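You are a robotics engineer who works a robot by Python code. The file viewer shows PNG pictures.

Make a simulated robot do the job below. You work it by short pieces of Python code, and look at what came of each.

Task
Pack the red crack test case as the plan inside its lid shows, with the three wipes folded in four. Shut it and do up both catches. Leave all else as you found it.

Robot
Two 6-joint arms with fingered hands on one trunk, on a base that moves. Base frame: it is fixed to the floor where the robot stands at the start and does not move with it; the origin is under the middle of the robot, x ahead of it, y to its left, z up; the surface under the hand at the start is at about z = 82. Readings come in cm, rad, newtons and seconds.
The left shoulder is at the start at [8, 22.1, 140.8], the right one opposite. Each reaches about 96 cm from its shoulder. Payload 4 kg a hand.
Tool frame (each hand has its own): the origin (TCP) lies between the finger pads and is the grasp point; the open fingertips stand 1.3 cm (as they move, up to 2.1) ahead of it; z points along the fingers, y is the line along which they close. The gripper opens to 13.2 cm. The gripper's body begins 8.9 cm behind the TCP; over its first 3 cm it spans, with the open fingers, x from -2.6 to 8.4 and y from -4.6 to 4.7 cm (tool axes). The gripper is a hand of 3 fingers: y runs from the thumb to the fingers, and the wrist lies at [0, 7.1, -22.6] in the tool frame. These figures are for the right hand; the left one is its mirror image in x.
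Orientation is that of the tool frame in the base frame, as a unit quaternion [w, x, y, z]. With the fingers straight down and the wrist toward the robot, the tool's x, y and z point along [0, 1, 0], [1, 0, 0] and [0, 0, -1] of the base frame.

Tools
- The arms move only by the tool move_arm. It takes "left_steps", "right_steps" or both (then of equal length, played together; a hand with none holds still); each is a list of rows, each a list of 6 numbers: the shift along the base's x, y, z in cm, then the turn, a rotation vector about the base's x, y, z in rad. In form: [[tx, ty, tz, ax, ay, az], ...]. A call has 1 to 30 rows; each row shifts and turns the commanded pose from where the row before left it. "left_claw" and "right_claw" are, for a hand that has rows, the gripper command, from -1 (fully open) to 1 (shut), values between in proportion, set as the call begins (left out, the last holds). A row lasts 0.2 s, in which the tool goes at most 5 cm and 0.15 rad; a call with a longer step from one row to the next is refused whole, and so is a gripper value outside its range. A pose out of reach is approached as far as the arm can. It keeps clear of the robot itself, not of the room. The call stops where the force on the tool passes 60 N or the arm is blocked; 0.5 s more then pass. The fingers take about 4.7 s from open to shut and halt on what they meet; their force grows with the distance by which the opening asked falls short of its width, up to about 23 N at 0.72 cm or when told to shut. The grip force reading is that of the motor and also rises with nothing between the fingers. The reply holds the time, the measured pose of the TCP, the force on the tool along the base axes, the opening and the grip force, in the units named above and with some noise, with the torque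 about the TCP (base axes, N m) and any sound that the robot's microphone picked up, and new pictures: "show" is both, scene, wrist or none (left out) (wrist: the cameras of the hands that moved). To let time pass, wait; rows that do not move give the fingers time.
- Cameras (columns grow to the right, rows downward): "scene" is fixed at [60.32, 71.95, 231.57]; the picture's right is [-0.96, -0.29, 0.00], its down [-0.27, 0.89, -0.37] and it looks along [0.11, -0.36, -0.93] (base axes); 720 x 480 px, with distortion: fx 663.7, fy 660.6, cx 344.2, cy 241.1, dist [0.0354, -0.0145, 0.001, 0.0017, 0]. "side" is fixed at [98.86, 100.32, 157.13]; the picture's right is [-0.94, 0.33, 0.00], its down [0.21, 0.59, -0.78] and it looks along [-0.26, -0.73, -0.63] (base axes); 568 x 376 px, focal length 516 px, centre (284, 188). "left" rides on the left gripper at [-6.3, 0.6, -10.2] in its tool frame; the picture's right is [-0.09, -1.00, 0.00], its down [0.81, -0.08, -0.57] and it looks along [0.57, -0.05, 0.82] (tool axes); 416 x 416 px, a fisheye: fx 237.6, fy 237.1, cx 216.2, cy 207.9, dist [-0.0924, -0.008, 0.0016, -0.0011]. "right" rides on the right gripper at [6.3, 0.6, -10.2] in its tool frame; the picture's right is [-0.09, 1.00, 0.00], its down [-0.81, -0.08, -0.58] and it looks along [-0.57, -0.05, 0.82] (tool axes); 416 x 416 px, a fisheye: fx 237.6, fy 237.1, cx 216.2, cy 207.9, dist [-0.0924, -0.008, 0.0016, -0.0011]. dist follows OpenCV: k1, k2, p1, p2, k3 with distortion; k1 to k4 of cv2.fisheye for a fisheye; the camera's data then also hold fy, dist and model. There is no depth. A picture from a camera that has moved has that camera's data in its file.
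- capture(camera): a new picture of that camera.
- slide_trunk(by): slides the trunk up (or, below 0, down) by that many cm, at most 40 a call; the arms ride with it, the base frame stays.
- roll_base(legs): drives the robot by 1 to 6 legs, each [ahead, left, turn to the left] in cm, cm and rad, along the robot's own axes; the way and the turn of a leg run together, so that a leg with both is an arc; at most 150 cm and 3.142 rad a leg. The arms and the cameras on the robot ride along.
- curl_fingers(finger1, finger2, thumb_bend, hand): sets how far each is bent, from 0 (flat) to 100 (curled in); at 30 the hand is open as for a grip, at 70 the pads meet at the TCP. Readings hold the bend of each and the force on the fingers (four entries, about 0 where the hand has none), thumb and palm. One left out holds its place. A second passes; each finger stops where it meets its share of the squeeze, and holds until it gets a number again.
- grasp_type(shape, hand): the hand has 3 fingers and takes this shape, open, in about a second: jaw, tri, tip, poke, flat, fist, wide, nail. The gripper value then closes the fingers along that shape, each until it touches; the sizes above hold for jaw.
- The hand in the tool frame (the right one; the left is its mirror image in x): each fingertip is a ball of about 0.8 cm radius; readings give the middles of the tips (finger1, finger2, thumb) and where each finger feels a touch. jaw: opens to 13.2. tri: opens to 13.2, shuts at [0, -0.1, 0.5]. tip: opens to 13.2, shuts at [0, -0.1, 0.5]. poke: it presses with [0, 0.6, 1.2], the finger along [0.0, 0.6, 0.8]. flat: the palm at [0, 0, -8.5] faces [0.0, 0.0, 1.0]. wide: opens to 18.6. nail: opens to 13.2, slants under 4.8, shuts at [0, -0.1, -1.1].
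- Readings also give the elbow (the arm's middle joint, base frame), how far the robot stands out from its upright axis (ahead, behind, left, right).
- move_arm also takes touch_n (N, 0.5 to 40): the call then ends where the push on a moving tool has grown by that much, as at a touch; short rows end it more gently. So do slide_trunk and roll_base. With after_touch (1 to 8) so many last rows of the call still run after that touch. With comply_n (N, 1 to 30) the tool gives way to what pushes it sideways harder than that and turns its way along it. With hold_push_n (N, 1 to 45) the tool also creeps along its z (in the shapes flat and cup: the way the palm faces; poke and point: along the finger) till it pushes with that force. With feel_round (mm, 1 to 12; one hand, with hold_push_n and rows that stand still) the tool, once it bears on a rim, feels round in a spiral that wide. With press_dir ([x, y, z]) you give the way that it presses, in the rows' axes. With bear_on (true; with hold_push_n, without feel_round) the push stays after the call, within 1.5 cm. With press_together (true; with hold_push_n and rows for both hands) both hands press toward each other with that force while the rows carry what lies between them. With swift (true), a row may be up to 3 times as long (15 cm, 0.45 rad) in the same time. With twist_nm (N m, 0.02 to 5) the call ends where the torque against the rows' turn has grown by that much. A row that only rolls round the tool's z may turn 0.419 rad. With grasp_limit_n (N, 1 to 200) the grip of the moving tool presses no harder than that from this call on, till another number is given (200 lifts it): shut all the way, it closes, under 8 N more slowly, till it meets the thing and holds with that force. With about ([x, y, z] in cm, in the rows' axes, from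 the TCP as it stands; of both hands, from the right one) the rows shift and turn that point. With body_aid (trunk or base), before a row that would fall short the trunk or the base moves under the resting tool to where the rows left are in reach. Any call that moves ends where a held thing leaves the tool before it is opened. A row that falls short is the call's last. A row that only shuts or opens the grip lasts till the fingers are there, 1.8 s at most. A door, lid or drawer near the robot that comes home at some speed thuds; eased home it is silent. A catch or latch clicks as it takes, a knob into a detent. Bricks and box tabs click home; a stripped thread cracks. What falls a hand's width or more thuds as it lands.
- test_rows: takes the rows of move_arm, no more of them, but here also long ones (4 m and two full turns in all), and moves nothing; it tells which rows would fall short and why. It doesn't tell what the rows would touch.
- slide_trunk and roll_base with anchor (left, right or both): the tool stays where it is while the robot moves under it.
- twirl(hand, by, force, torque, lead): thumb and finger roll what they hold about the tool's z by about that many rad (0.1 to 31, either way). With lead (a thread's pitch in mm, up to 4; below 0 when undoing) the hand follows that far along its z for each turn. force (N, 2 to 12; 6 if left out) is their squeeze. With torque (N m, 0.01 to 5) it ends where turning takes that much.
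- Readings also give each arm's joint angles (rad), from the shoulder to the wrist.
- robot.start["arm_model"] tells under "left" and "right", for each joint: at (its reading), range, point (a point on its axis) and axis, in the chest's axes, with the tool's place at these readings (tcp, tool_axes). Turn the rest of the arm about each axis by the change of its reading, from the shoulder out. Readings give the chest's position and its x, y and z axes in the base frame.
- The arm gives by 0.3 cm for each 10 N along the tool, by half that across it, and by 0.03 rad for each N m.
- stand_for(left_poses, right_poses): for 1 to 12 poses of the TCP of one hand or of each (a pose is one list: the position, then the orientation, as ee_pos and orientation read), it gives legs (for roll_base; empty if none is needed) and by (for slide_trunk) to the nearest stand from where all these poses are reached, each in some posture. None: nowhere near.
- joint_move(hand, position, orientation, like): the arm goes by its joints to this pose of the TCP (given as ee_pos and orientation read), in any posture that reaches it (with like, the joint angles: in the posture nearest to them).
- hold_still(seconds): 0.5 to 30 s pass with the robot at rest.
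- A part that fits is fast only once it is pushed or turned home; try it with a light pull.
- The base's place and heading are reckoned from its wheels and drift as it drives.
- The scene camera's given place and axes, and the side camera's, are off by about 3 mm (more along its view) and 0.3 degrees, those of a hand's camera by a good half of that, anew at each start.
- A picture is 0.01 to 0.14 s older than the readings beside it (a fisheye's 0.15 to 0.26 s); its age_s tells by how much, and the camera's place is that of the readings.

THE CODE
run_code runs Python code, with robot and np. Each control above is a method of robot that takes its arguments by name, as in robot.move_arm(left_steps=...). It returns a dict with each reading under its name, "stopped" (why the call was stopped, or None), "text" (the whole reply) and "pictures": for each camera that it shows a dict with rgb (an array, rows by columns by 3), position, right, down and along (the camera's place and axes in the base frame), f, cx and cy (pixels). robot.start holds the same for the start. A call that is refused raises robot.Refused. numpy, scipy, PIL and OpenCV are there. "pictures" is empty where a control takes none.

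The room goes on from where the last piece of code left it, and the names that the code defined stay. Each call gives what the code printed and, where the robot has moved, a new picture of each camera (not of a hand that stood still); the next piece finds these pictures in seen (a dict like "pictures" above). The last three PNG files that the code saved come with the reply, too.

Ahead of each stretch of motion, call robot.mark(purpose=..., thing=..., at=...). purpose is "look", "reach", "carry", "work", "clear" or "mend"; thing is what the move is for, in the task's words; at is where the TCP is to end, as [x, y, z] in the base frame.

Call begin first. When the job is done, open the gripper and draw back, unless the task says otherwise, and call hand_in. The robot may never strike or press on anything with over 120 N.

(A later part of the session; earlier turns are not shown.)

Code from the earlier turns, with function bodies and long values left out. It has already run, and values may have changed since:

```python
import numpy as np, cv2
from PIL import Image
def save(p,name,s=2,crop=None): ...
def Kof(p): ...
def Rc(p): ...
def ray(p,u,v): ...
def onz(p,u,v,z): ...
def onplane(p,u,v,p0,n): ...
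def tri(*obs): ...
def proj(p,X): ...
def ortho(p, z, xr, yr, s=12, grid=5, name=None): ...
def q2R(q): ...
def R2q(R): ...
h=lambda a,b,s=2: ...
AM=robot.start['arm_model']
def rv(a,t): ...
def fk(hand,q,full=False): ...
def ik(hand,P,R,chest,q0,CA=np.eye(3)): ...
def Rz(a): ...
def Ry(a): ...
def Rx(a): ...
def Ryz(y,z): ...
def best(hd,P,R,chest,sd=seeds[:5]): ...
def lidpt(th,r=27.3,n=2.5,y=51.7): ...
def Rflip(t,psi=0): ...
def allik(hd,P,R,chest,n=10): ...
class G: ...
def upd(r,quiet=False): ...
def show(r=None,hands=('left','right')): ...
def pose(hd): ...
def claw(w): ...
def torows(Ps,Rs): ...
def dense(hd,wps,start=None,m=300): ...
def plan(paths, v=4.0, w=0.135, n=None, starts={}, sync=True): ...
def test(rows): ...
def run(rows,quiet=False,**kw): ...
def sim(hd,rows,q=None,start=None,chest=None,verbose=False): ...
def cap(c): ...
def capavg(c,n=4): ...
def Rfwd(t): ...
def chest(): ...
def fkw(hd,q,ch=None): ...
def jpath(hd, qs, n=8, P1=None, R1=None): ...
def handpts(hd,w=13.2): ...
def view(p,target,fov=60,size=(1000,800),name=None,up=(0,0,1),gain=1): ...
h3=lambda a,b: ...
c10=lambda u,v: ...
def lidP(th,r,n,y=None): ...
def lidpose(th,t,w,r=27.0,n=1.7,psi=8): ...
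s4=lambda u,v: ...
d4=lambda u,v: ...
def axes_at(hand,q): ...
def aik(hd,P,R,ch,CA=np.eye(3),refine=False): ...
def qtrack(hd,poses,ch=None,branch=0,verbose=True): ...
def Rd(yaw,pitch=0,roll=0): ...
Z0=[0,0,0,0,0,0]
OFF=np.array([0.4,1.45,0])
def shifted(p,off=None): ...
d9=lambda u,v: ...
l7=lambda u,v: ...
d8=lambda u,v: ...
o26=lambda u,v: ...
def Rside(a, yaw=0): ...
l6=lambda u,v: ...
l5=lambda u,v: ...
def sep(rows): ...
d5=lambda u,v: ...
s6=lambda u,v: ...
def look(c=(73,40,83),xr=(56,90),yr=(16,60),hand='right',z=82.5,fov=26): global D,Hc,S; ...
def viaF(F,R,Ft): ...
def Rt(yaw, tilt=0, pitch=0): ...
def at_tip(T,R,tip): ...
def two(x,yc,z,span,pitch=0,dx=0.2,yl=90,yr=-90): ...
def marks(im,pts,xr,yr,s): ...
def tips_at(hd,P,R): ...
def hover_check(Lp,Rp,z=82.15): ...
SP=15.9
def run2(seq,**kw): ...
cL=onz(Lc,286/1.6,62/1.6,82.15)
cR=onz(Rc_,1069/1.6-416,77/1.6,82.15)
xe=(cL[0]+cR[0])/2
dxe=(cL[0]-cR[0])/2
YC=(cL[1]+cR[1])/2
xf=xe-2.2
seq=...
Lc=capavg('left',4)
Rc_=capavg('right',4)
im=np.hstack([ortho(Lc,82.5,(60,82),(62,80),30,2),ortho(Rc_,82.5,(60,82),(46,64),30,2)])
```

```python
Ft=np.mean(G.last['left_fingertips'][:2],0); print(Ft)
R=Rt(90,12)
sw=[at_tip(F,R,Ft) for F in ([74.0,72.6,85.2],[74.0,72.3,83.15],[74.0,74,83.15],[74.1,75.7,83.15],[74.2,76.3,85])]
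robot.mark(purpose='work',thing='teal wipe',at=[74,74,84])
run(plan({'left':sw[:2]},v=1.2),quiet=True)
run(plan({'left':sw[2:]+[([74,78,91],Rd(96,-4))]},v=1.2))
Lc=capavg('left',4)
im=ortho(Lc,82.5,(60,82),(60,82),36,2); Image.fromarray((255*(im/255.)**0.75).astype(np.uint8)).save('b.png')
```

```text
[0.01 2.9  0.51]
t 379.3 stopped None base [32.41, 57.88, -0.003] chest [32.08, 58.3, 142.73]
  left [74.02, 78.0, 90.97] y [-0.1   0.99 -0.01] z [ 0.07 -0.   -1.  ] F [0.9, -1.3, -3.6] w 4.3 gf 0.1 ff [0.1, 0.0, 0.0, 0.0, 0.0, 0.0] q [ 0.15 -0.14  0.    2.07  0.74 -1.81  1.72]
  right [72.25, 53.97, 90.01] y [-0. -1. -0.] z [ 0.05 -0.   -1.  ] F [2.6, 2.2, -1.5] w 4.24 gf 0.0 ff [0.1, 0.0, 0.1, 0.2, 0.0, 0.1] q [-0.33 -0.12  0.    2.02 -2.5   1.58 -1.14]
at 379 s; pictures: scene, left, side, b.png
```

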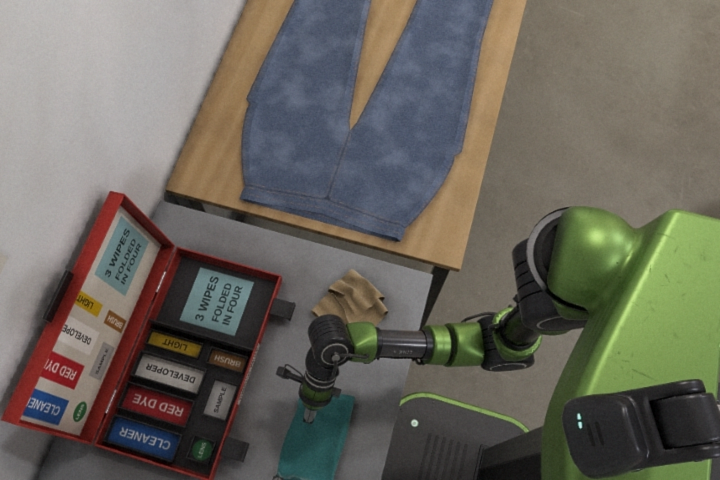

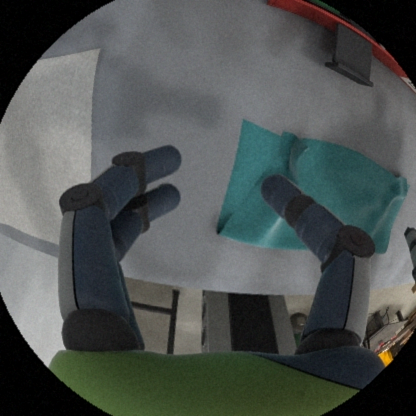

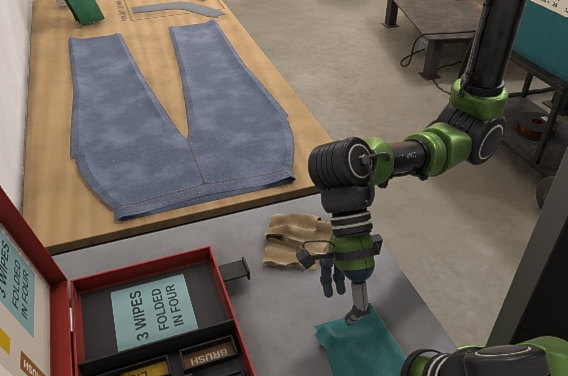

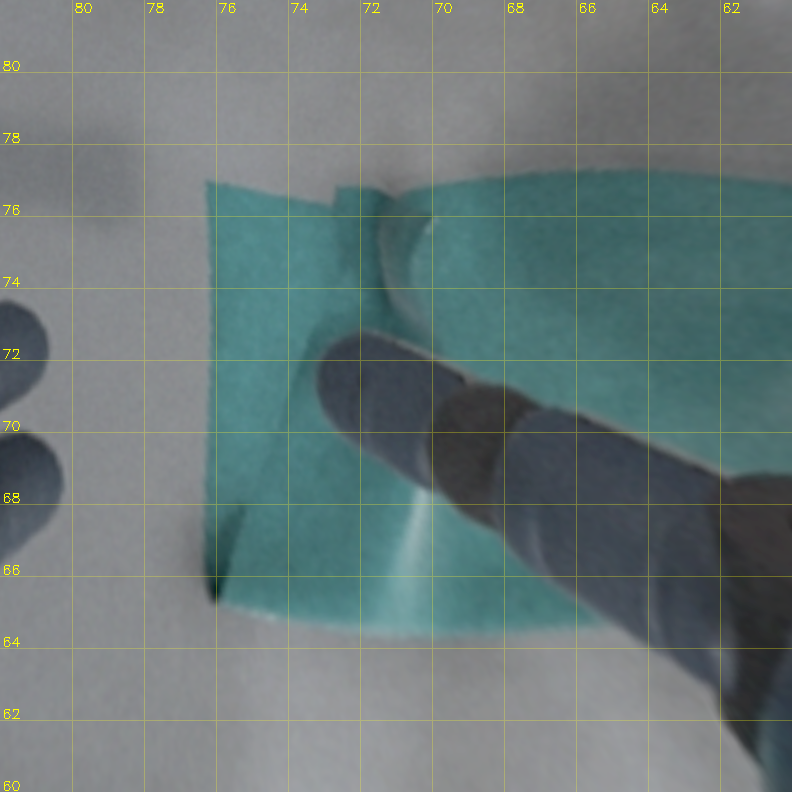

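```python
Tt=np.array([0,-6.8,0.4]); R=Rt(92,-8,0)
sw=[at_tip(F,R,Tt) for F in ([74.8,69.0,87],[74.8,68.3,83.1],[74.8,72,83.05],[74.8,76.5,83.05],[74.8,77.3,86])]
qtrack('left',sw)
run(plan({'left':sw[:1]},v=1.0,n=12),quiet=True,left_claw=claw(12))
print(G.last['left_fingertips'])
run(plan({'left':sw[1:2]},v=1.2),quiet=True); print(G.last['left_fingertips'])
run(plan({'left':sw[2:]},v=1.2))
Lc=capavg('left',4)
im=ortho(Lc,82.5,(60,82),(60,82),36,2); Image.fromarray((255*(im/255.)**0.75).astype(np.uint8)).save('b.png'); save(Lc,'a.png',2)
```

```text
[74.6 75.7 88.3] [-0.02 -0.07  0.    1.95  0.57 -1.8   1.78] marg 0.21 (j5)
    [74.6 75.  84.4] [-0.04 -0.09  0.    1.84  0.56 -1.69  1.74] marg 0.32 (j5)
    [74.6 78.7 84.4] [ 0.07 -0.09  0.    1.84  0.57 -1.74  1.65] marg 0.26 (j5)
    [74.6 83.2 84.4] [ 0.19 -0.07  0.    1.83  0.57 -1.81  1.54] marg 0.20 (j5)
    [74.6 84.  87.3] [ 0.22 -0.06  0.    1.9   0.58 -1.9   1.57] marg 0.11 (j5)
[[-1.17, 6.81, 0.42], [1.24, 6.85, 0.5], [-0.02, -6.84, 0.38]]
[[-1.17, 6.81, 0.42], [1.24, 6.85, 0.5], [-0.02, -6.84, 0.38]]
t 386.9 stopped None base [32.41, 57.88, -0.003] chest [32.11, 58.31, 142.73]
  left [74.59, 84.0, 87.36] y [-0.03  0.99  0.14] z [-0.    0.14 -0.99] F [1.3, -1.1, -4.1] w 12.0 gf 0.0 ff [0.0, 0.0, 0.1, 0.0, 0.0, 0.0] q [ 0.22 -0.07  0.    1.92  0.59 -1.9   1.57]
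  right [72.26, 53.97, 90.0] y [-0. -1. -0.] z [ 0.05 -0.   -1.  ] F [2.9, 2.1, -1.1] w 4.24 gf 0.1 ff [0.0, 0.1, 0.0, 0.0, 0.1, 0.0] q [-0.33 -0.12  0.    2.02 -2.5   1.58 -1.14]
at 387 s; pictures: scene, left, side, b.png, a.png
```

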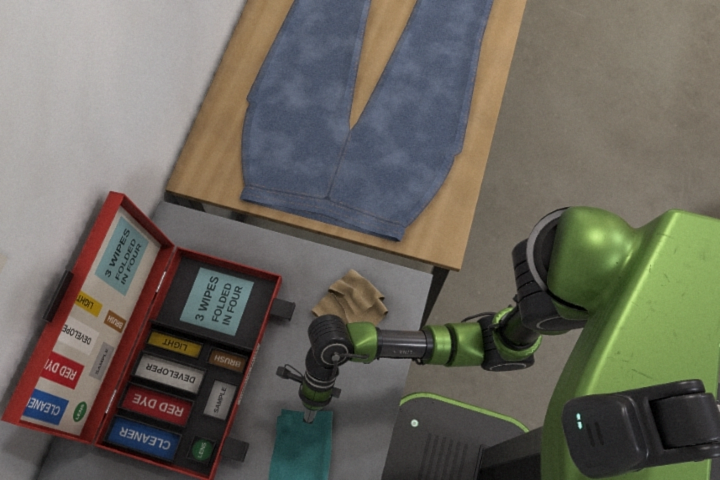

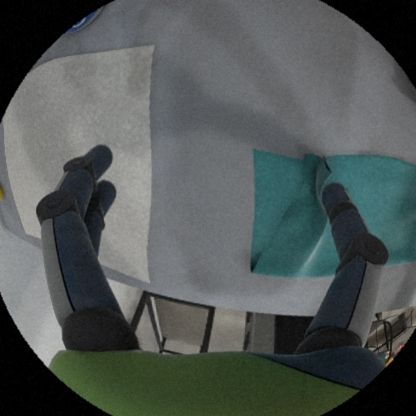

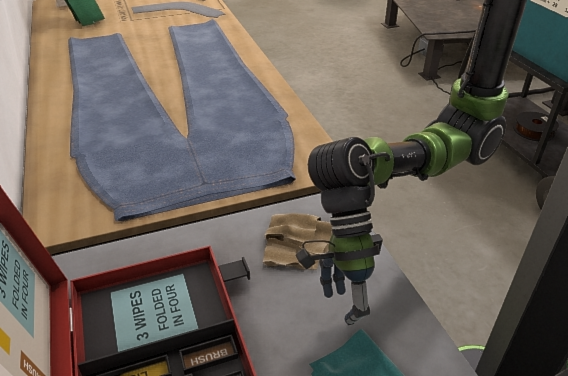

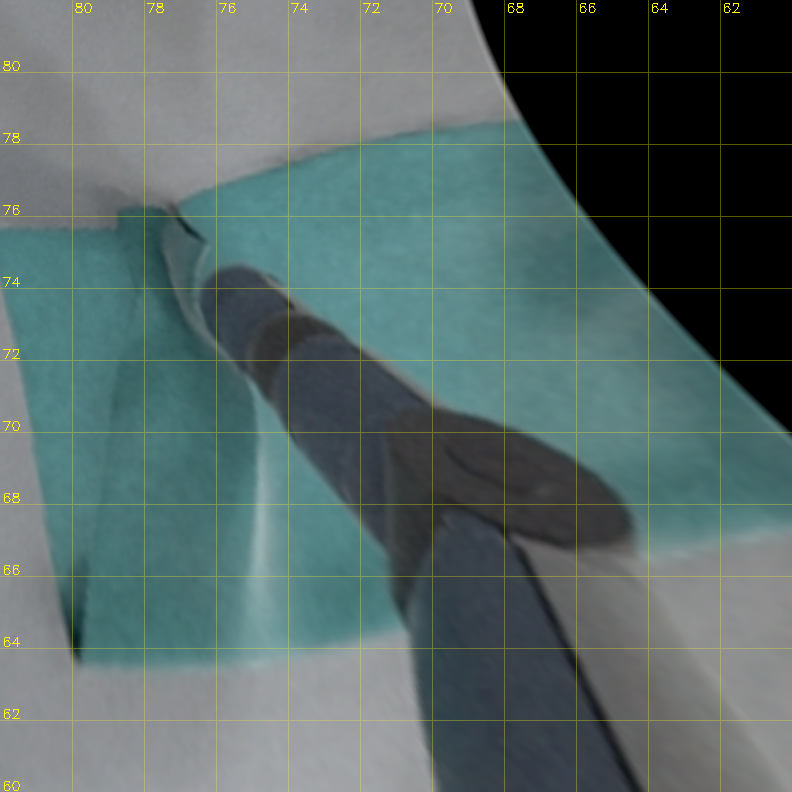

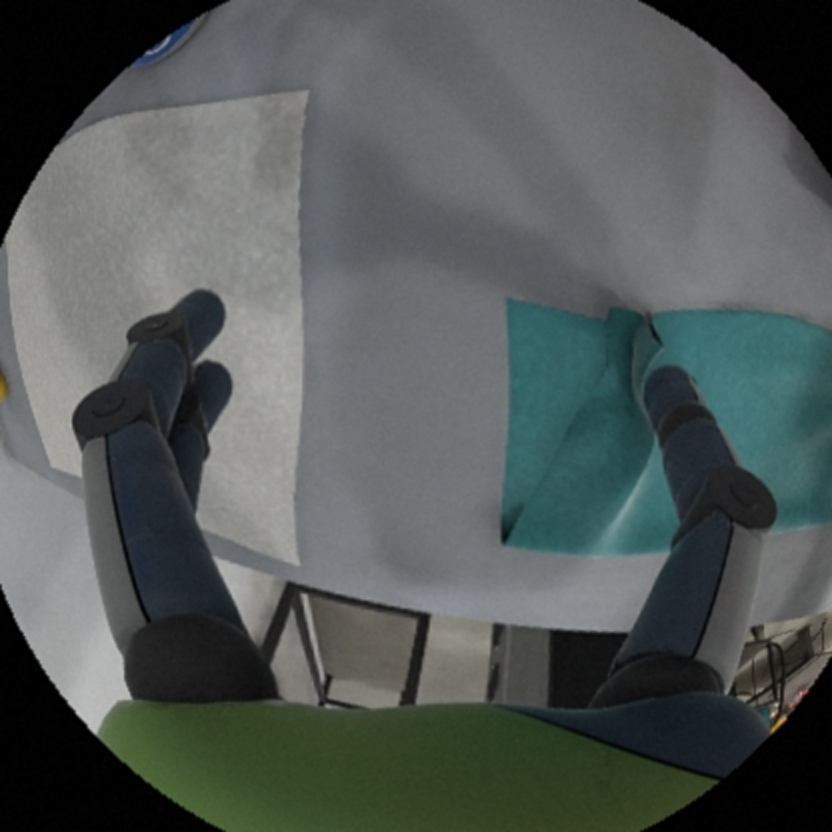

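```python
S=capavg('scene',4); D=capavg('side',4); Lc=capavg('left',3); Rc_=capavg('right',3)
from PIL import Image
Image.fromarray(S['rgb']).resize((1440,960),Image.LANCZOS).save('s.png')
Image.fromarray(D['rgb']).resize((1136,752),Image.LANCZOS).save('d.png')
Image.fromarray(np.hstack([Lc['rgb'],Rc_['rgb']])).resize((1664,832),Image.LANCZOS).save('lr.png')
show()
```

```text
t 386.9 stopped None base [32.41, 57.88, -0.003] chest [32.11, 58.31, 142.73]
  left [74.59, 84.0, 87.36] y [-0.03  0.99  0.14] z [-0.    0.14 -0.99] F [1.3, -1.1, -4.1] w 12.0 gf 0.0 ff [0.0, 0.0, 0.1, 0.0, 0.0, 0.0] q [ 0.22 -0.07  0.    1.92  0.59 -1.9   1.57]
  right [72.26, 53.97, 90.0] y [-0. -1. -0.] z [ 0.05 -0.   -1.  ] F [2.9, 2.1, -1.1] w 4.24 gf 0.1 ff [0.0, 0.1, 0.0, 0.0, 0.1, 0.0] q [-0.33 -0.12  0.    2.02 -2.5   1.58 -1.14]
at 387 s; pictures: s.png, d.png, lr.png
```

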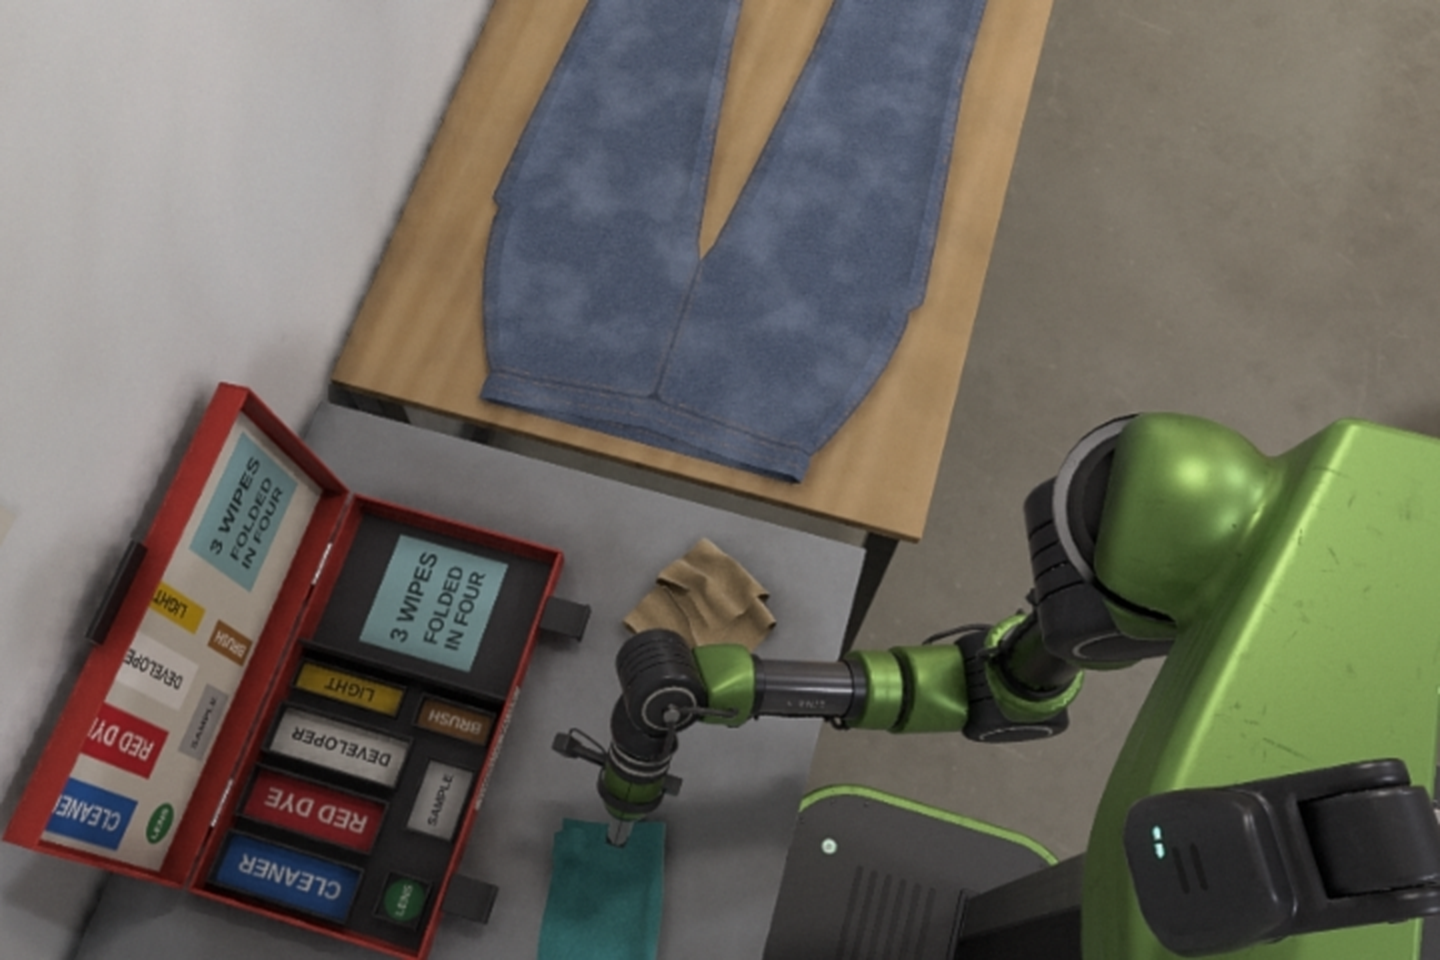

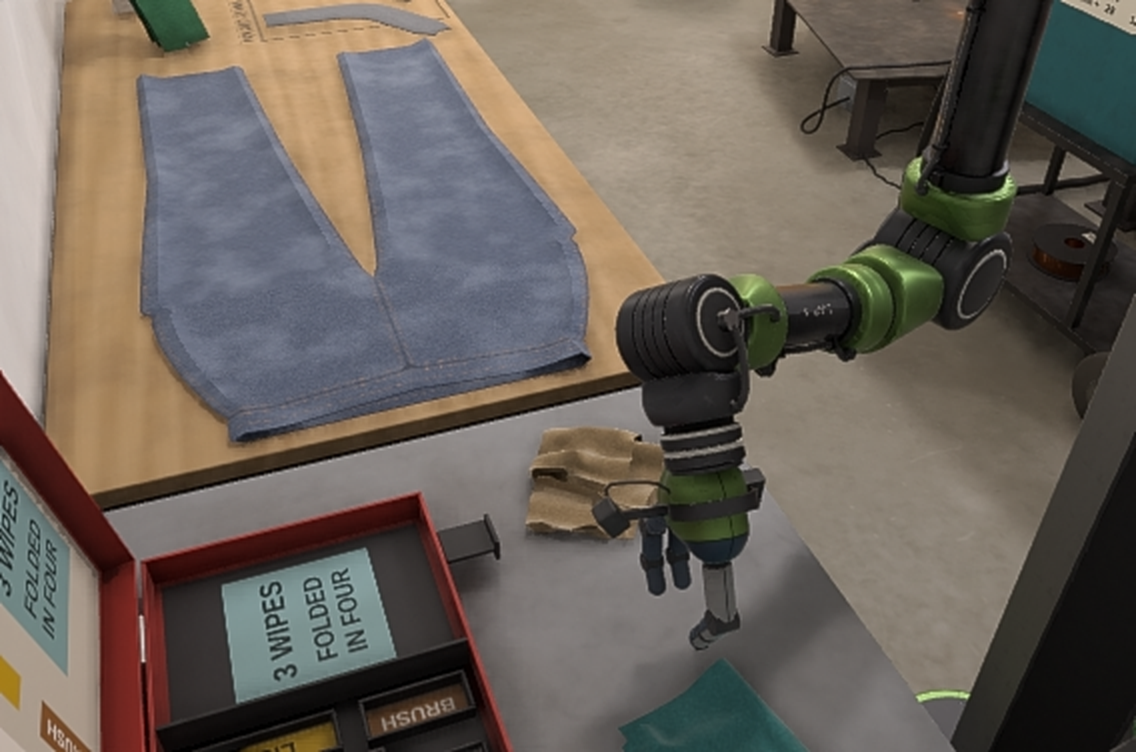

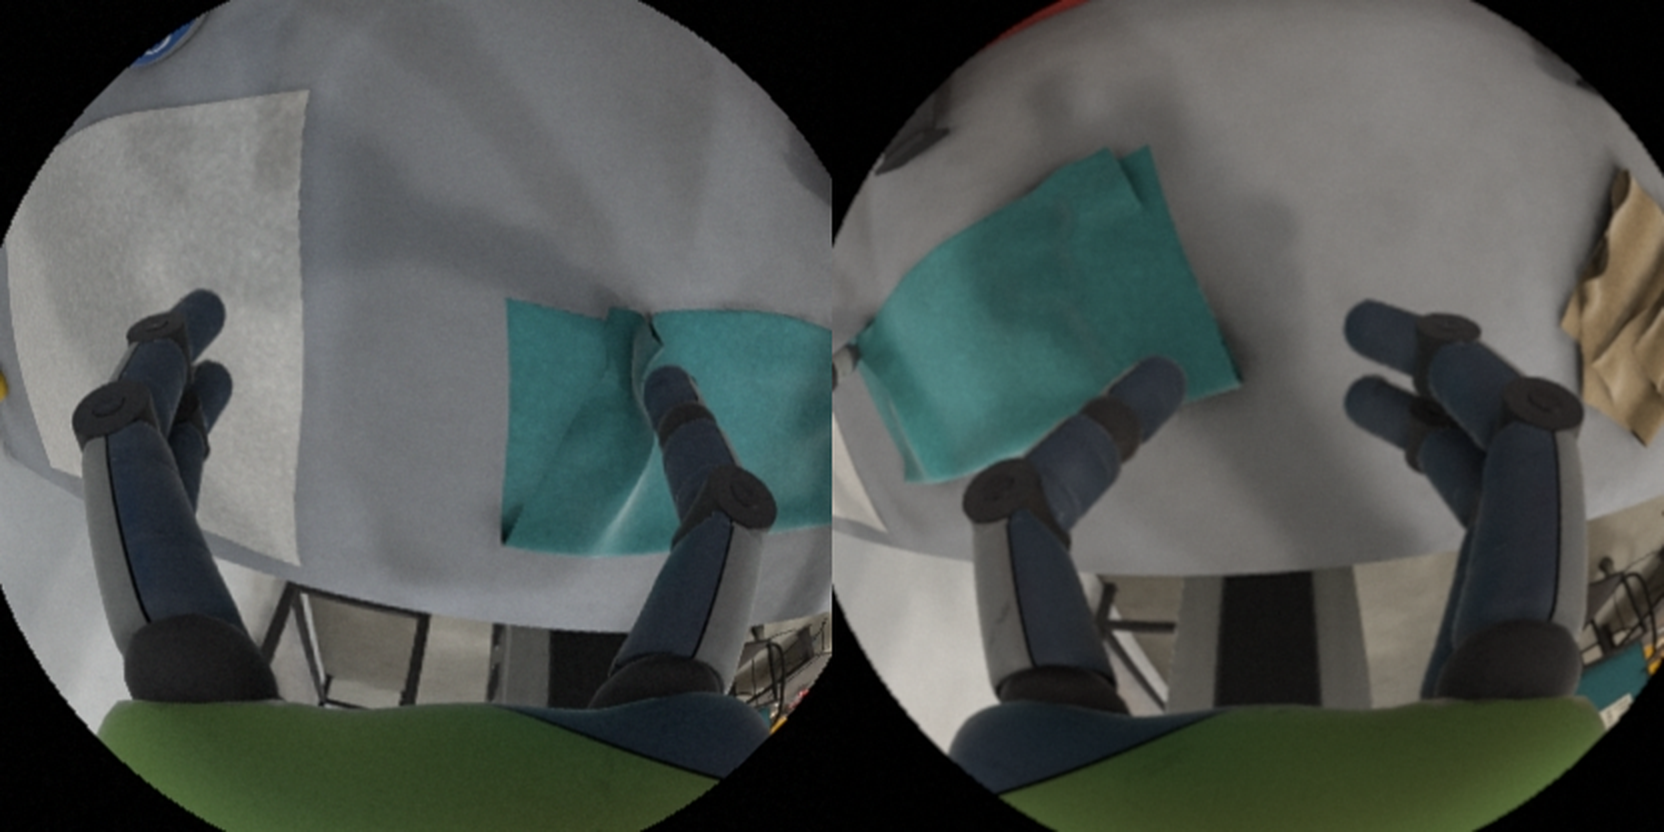

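```python
a=ortho(Lc,82.3,(56,90),(50,92),s=20,grid=2)
b=ortho(Rc_,82.3,(56,90),(50,92),s=20,grid=2)
c=ortho(shifted(S),82.3,(56,90),(50,92),s=20,grid=2)
Image.fromarray(np.hstack([a,b])).save('o.png')
Image.fromarray(c).save('o2.png')
view(Lc,(71,77,82.5),fov=50,size=(1000,800),name='v.png',up=(1,0,0),gain=1.2);
print(OFF)
```

```text
[0.4  1.45 0.  ]
at 387 s; pictures: o.png, o2.png, v.png
```

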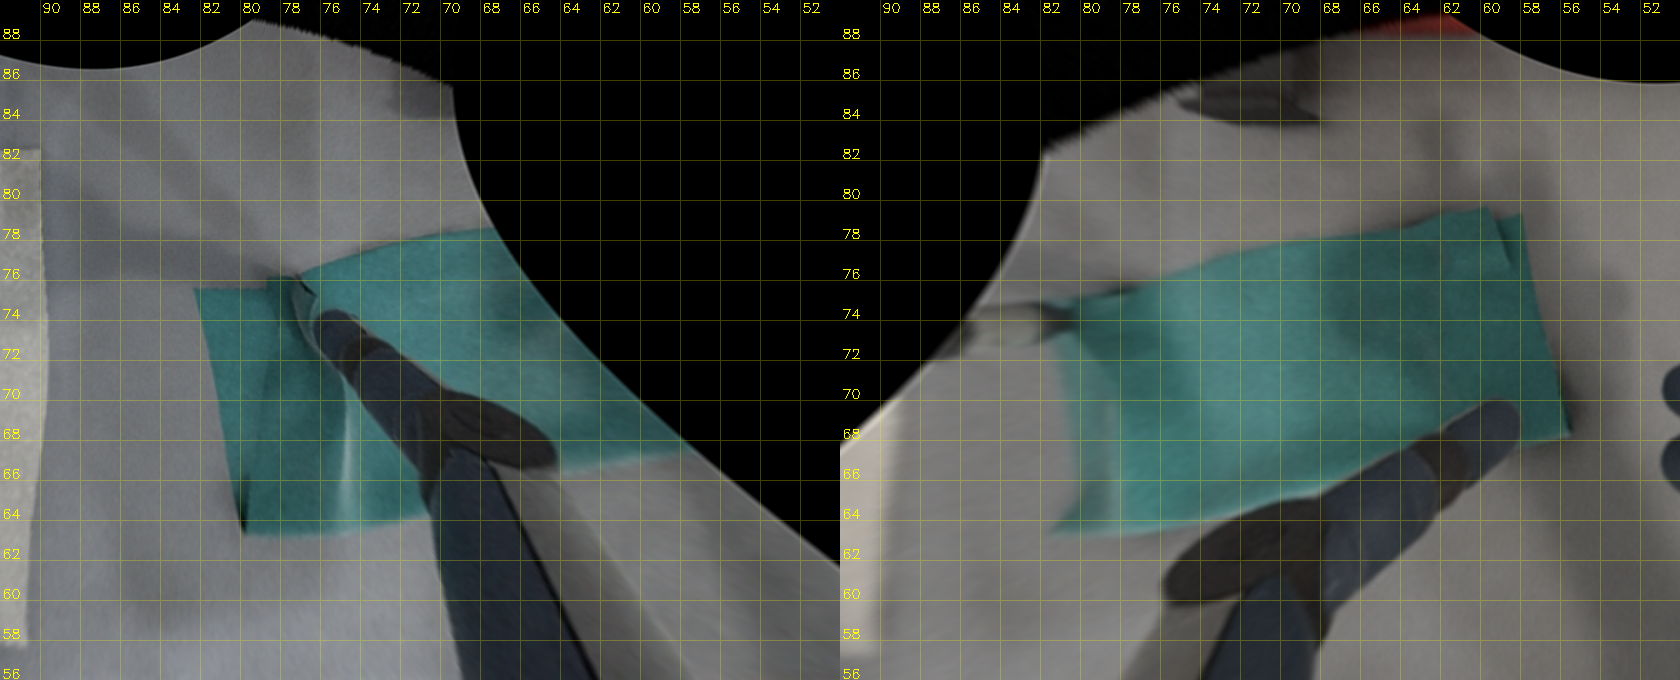

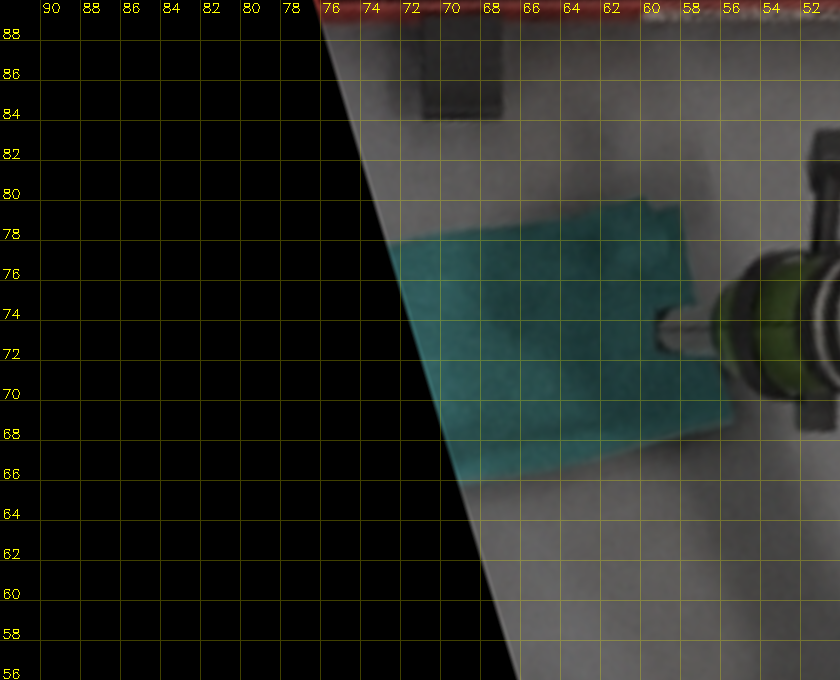

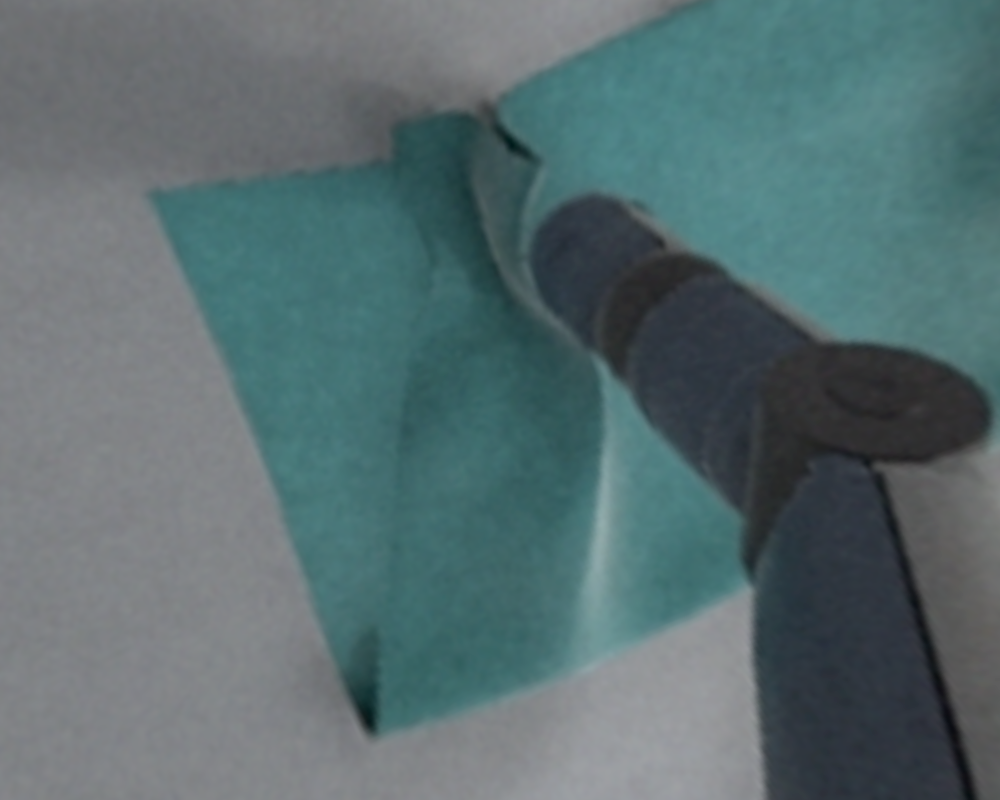

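```python
for hd in ('left','right'): print(hd,[np.round(r,2).tolist() for r in AM[hd]['range']])
print('teal pinch')
qtrack('right',[((71.7,68.9,86),Rd(-79.5,0)),((71.7,68.9,83.5),Rd(-79.5,0)),((72,68,100),Rd(-82,-8)),((85,60,101),Rt(-90,10,-10))],branch=1)
print('bay along y')
qtrack('right',[((102,50,97),Rt(-90,25,-8)),((102,44,95),Rt(-90,30,-6)),((102,38,91),Rt(-90,30,-6)),((102,34,87),Rt(-90,25,-5))],branch=1)
print('bay along x')
for br in (0,1):
  for yaw in (0,-180):
    print(br,yaw)
    qtrack('right',[((109,39,96),Rd(yaw,-25)),((103,39,93),Rd(yaw,-30)),((96,39,86),Rd(yaw,-25))],branch=br)
print('white corners')
for br in (0,1): qtrack('right',[((80.4,93.2,83.5),Rd(-90,0)),((80.4,93.2,83.5),Rd(-90,-10)),((80.4,93.2,100),Rd(-90,-14)),((60.2,93.2,83.5),Rd(-90,0))],branch=br)
qtrack('left',[((80.4,111.3,83.5),Rd(90,0)),((80.4,111.3,83.5),Rd(90,-10)),((80.4,111.3,100),Rd(90,-14)),((70,92,83.5),Rd(90,0)),((70,54,83.5),Rd(90,0)),((70,58,83.5),Rd(90,0))],branch=0);
```

```text
left [[-1.87, 1.87], [-1.15, 2.16], [0.0, 0.0], [0.03, 2.57], [-2.86, 2.86], [-2.01, 2.01], [-3.0, 3.0]]
right [[-1.87, 1.87], [-1.15, 2.16], [0.0, 0.0], [0.03, 2.57], [-2.86, 2.86], [-2.01, 2.01], [-3.0, 3.0]]
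teal pinch
    [71.7 68.9 86. ] [-0.66  0.11  0.    1.65 -2.52  1.42 -1.08] marg 0.34 (j4)
    [71.7 68.9 83.5] [-0.66  0.11  0.    1.58 -2.52  1.37 -1.13] marg 0.35 (j4)
    [ 72  68 100] [-0.69  0.14  0.    2.04 -2.64  1.67 -0.89] marg 0.23 (j4)
    [ 85  60 101] [-0.3   0.24  0.    1.87 -2.37  1.61 -1.11] marg 0.39 (j5)
bay along y
    [102  50  97] [ 0.03  0.65  0.    1.01 -2.    1.58 -1.64] marg 0.43 (j5)
    [102  44  95] [ 0.15  0.72  0.    0.77 -1.93  1.66 -1.79] marg 0.35 (j5)
    [102  38  91] OUT OF REACH
    [102  34  87] OUT OF REACH
bay along x
0 0
    [109  39  96] [-0.05  0.92  0.    0.65  0.01 -1.83  0.05] marg 0.17 (j5)
    [103  39  93] [-0.05  0.59  0.    1.16  0.01 -1.92  0.05] marg 0.08 (j5)
    [96 39 86] [-0.06  0.43  0.    1.23  0.01 -1.92  0.06] marg 0.09 (j5)
0 -180
    [109  39  96] [-0.06  0.44  0.    1.33 -0.08 -0.64 -3.05] marg -0.05 (j6)
    [103  39  93] [-0.06  0.22  0.    1.52 -0.12 -0.52 -3.02] marg -0.02 (j6)
    [96 39 86] [-0.07  0.06  0.    1.55 -0.14 -0.49 -2.99] marg 0.01 (j6)
1 0
    [109  39  96] [-0.05  0.92  0.    0.65 -3.13  1.83 -3.1 ] marg -0.27 (j4)
    [103  39  93] [-0.05  0.59  0.    1.16 -3.13  1.92 -3.09] marg -0.27 (j4)
    [96 39 86] [-0.06  0.43  0.    1.23 -3.13  1.92 -3.08] marg -0.26 (j4)
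1 -180
    [109  39  96] [-0.06  0.44  0.    1.33  3.06  0.64  0.09] marg -0.20 (j4)
    [103  39  93] [-0.06  0.22  0.    1.52  3.02  0.52  0.12] marg -0.16 (j4)
    [96 39 86] [-0.07  0.06  0.    1.55  3.    0.49  0.15] marg -0.14 (j4)
white corners
    [80.4 93.2 83.5] OUT OF REACH
    [80.4 93.2 83.5] OUT OF REACH
    [ 80.4  93.2 100. ] [-0.96  0.7   0.    1.12  0.25 -1.14  2.41] marg 0.59 (j6)
    [60.2 93.2 83.5] [-1.18  0.46  0.    1.08  0.32 -0.91  2.63] marg 0.37 (j6)
    [80.4 93.2 83.5] OUT OF REACH
    [80.4 93.2 83.5] OUT OF REACH
    [ 80.4  93.2 100. ] [-0.96  0.7   0.    1.12 -2.89  1.14 -0.73] marg -0.03 (j4)
    [60.2 93.2 83.5] [-1.18  0.46  0.    1.08 -2.82  0.91 -0.51] marg 0.04 (j4)
    [ 80.4 111.3  83.5] [ 0.75  0.52  0.    0.98  0.53 -1.97  0.91] marg 0.04 (j5)
    [ 80.4 111.3  83.5] [ 0.8   0.42  0.    1.13  0.62 -1.93  0.82] marg 0.07 (j5)
    [ 80.4 111.3 100. ] [ 0.82  0.44  0.    1.58  0.83 -2.26  1.13] marg -0.25 (j5)
    [70.  92.  83.5] [ 0.55 -0.07  0.    1.77  0.65 -2.03  1.22] marg -0.02 (j5)
    [70.  54.  83.5] [-0.56 -0.06  0.    1.77  0.6  -1.33  2.1 ] marg 0.67 (j5)
    [70.  58.  83.5] [-0.46 -0.11  0.    1.82  0.63 -1.39  2.02] marg 0.62 (j5)
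at 387 s; pictures: none, as the robot has not moved
```

```python
Rp=Rd(-79.5,0)
for ch in (142.7,134.7):
    qtrack('left',[((70,90,98),Rt(118,0,-20)),((70,88,98),Rt(105,0,-25)),((70,88,98),Rt(100,15,-15)),((70,88,98),Rt(100,-15,-15))],ch=(32.11,58.31,ch))
    qtrack('right',[((102,50,97),Rt(-90,25,-8)),((102,44,95),Rt(-90,30,-6)),((102,38,91),Rt(-90,30,-6)),((102,34,87),Rt(-90,25,-5)),((102,33.5,86.5),Rt(-90,20,-3))],branch=1,ch=(32.11,58.31,ch))
print(Rt(100,15,-15).round(2))
```

```text
[70 90 98] [ 0.69 -0.29  0.    2.33  0.94 -1.8   1.61] marg 0.21 (j5)
    [70 88 98] [ 0.65 -0.32  0.    2.35  0.95 -1.85  1.39] marg 0.16 (j5)
    [70 88 98] [ 0.72 -0.15  0.    2.17  1.18 -2.11  1.51] marg -0.10 (j5)
    [70 88 98] [ 0.35 -0.24  0.    2.38  0.55 -1.92  1.6 ] marg 0.09 (j5)
    [102  50  97] [ 0.03  0.65  0.    1.01 -2.    1.58 -1.63] marg 0.43 (j5)
    [102  44  95] [ 0.15  0.72  0.    0.77 -1.93  1.66 -1.79] marg 0.35 (j5)
    [102  38  91] OUT OF REACH
    [102  34  87] OUT OF REACH
    [102.   33.5  86.5] OUT OF REACH
    [70 90 98] [ 0.69 -0.16  0.    2.49  1.01 -1.96  1.86] marg 0.05 (j5)
    [70 88 98] [ 0.65 -0.2   0.    2.51  1.04 -2.01  1.65] marg 0.00 (j5)
    [70 88 98] [ 0.72 -0.04  0.    2.32  1.34 -2.19  1.81] marg -0.18 (j5)
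    [70 88 98] [ 0.35 -0.08  0.    2.52  0.64 -2.17  1.78] marg -0.16 (j5)
    [102  50  97] [ 0.03  0.67  0.    1.2  -1.99  1.67 -1.44] marg 0.34 (j5)
    [102  44  95] [ 0.15  0.7   0.    1.04 -1.9   1.74 -1.55] marg 0.27 (j5)
    [102  38  91] [ 0.25  0.75  0.    0.83 -1.92  1.78 -1.74] marg 0.23 (j5)
    [102  34  87] [ 0.29  0.82  0.    0.64 -2.04  1.75 -1.87] marg 0.26 (j5)
    [102.   33.5  86.5] [ 0.27  0.82  0.    0.66 -2.12  1.73 -1.83] marg 0.27 (j5)
[[-0.95 -0.1   0.29]
 [-0.17  0.95 -0.25]
 [-0.25 -0.29 -0.92]]
at 387 s; pictures: none, as the robot has not moved
```

```python
robot.mark(purpose='reach',thing='teal wipe',at=[71.7,68.9,83.6])
rows=plan({'left':[((73,87,93),Rt(102,-6,-10)),((70,90,98),Rt(112,-5,-20))],'right':[((72,62,89.5),Rd(-84,-2)),((71.7,68.9,85.3),Rp)]})
test(rows); print(sep(rows))
run(rows,right_claw=claw(3.8),left_claw=claw(4))
Rc_=capavg('right',2); Lc=capavg('left',2)
a=ortho(Lc,82.3,(56,90),(50,92),s=20,grid=2)
b=ortho(Rc_,82.3,(56,90),(50,92),s=20,grid=2)
Image.fromarray(np.hstack([a,b])).save('o.png')
print(G.last['right_fingertips'] if 'right_fingertips' in G.last else [k for k in G.last])
```

```text
TEST 6 rows: every row is in reach
left fingertips at the last pose, as now bent (base frame): [[68.5, 96.7, 97.6], [66.4, 95.8, 96.9], [72.7, 83.6, 97.9]]
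right fingertips at the last pose, as now bent (base frame): [[73.4, 66.3, 84.8], [71.0, 65.9, 84.8], [71.1, 71.9, 84.9]]
[28.96 26.91 25.27 24.24 24.22 24.69]
t 389.5 stopped None base [32.41, 57.88, -0.003] chest [32.08, 58.37, 142.73]
  left [69.95, 89.94, 98.01] y [-0.38  0.92 -0.04] z [ 0.3   0.08 -0.95] F [1.2, 0.1, -4.3] w 4.03 gf 0.0 ff [0.0, 0.0, 0.0, 0.0, 0.0, 0.0] q [ 0.61 -0.28  0.    2.37  0.83 -1.84  1.58]
  right [71.67, 68.91, 85.29] y [ 0.18 -0.98  0.  ] z [ 0. -0. -1.] F [2.9, 2.3, -1.3] w 3.77 gf 0.0 ff [0.1, 0.0, 0.0, 0.1, 0.0, 0.0] q [-0.67  0.1   0.    1.64 -2.53  1.41 -1.09]
[[1.26, 2.67, 0.45], [-1.23, 2.7, 0.5], [-0.02, -2.8, 0.4]]
at 389 s; pictures: scene, right, left, side, o.png
```

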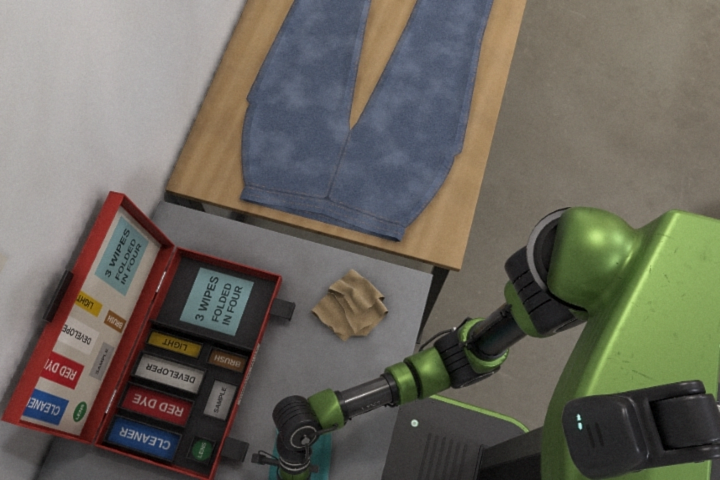

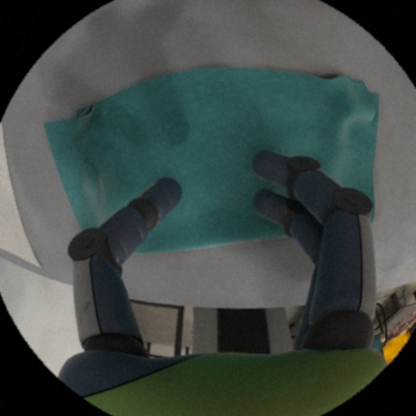

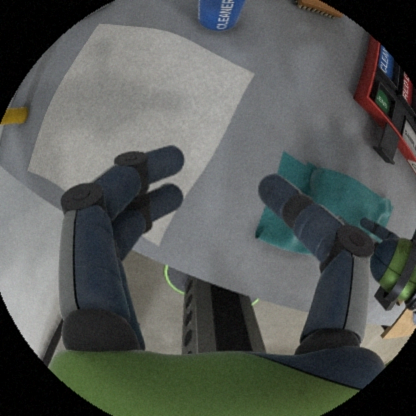

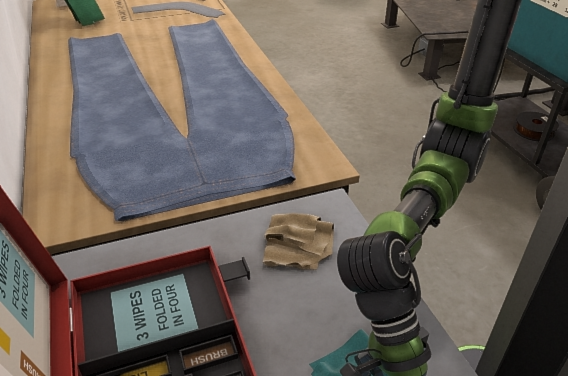

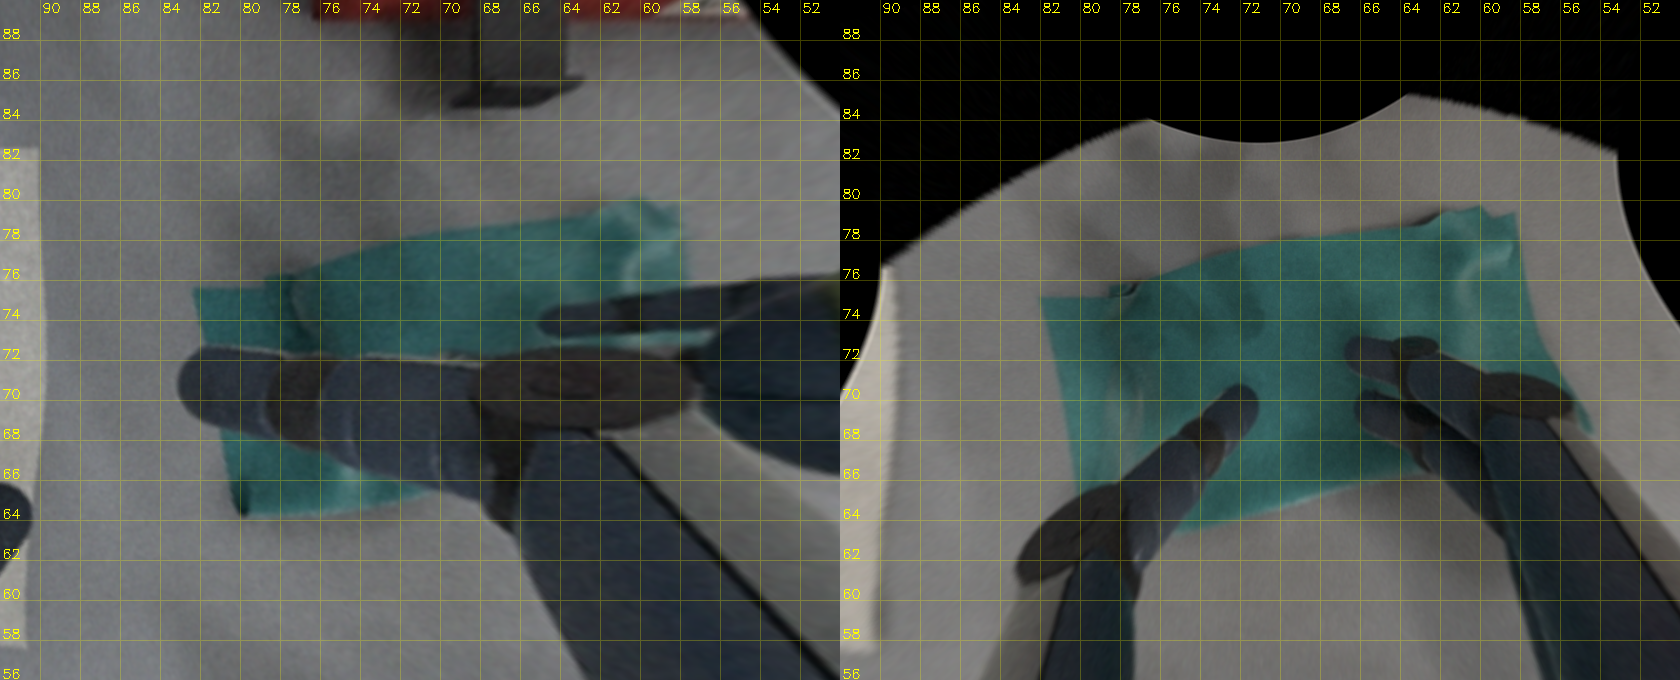

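```python
robot.move_arm(right_steps=[[0,0,-0.7,0,0,0],[0,0,-0.55,0,0,0]])
r=upd(robot.move_arm(right_steps=[Z0]*4,hold_push_n=5),True); print(r['right_ee_pos'],r['right_contact_force'])
r=upd(robot.move_arm(right_steps=[Z0]*4,hold_push_n=5,right_claw=1),True); print(r['right_ee_pos'],r['right_contact_force'],r['right_gripper_width'],r['right_gripper_force'],r['right_fingertips'])
save(cap('right'),'p1.png')
```

```text
[71.69, 68.97, 83.43] [2.1, 2.0, 6.5]
[71.77, 68.98, 83.49] [3.7, 2.2, 4.1] 0.0 22.6 [[1.22, 0.39, 0.45], [-1.19, 0.53, 0.5], [-0.08, -0.68, 0.31]]
at 395 s; pictures: scene, right, side, p1.png
```

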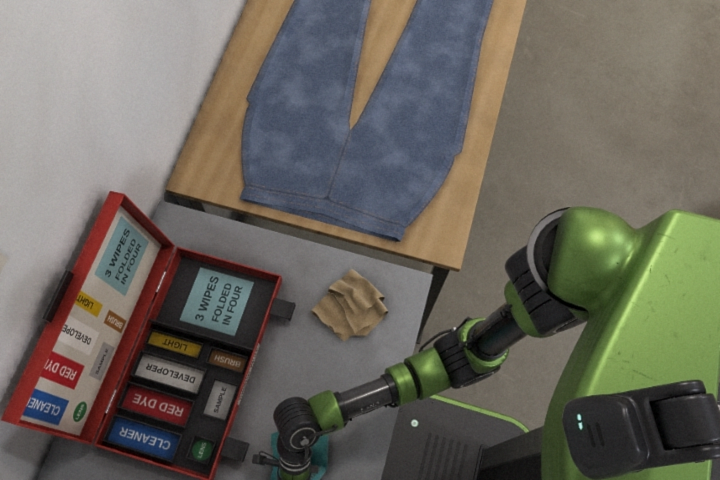

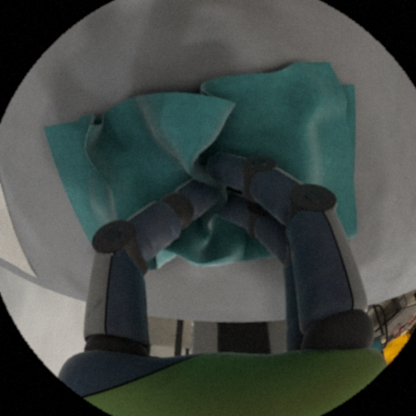

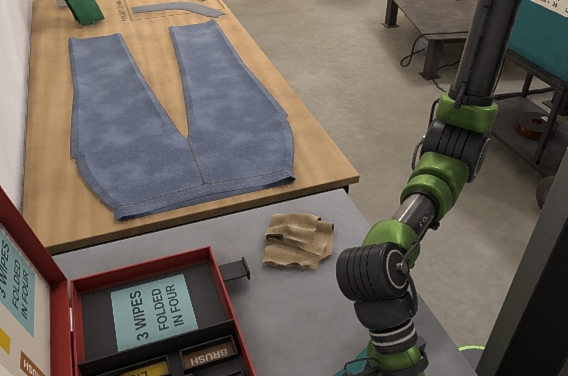

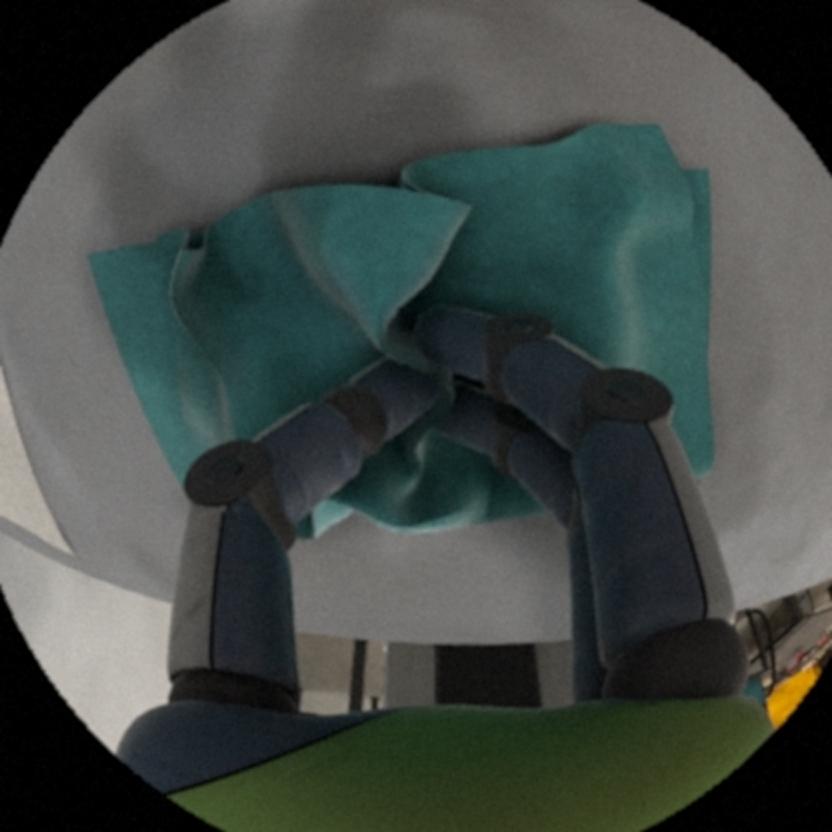

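```python
robot.mark(purpose='work',thing='teal wipe',at=[73,67.5,98.5])
rows=plan({'right':[((71.8,68.9,90),Rp),((72.5,68,96),Rd(-84,-1)),((74,66.5,99),Rd(-88,-3))]},v=2.2)
run(rows)
Rc_=capavg('right',2); Lc=capavg('left',2); D=capavg('side',2)
save(Rc_,'p1.png'); view(Lc,(74,66.5,93),fov=70,name='v.png',gain=1.2); view(shifted(D),(74,66.5,93),fov=25,name='v2.png',gain=1.2);
```

```text
t 397.4 stopped None base [32.41, 57.88, -0.003] chest [32.09, 58.36, 142.73]
  left [69.95, 89.93, 98.02] y [-0.38  0.92 -0.04] z [ 0.3   0.08 -0.95] F [1.1, -0.2, -4.1] w 4.03 gf 0.0 ff [0.0, 0.1, 0.1, 0.0, 0.0, 0.0] q [ 0.61 -0.28  0.    2.37  0.83 -1.84  1.58]
  right [73.95, 66.49, 98.72] y [ 0.03 -1.   -0.01] z [ 0.05  0.01 -1.  ] F [2.6, 2.3, -1.4] w 0.0 gf 23.1 ff [0.0, 0.0, 0.0, 0.0, 0.1, 0.0] q [-0.61  0.15  0.    1.98 -2.59  1.66 -0.83]
at 399 s; pictures: scene, right, side, p1.png, v.png, v2.png
```

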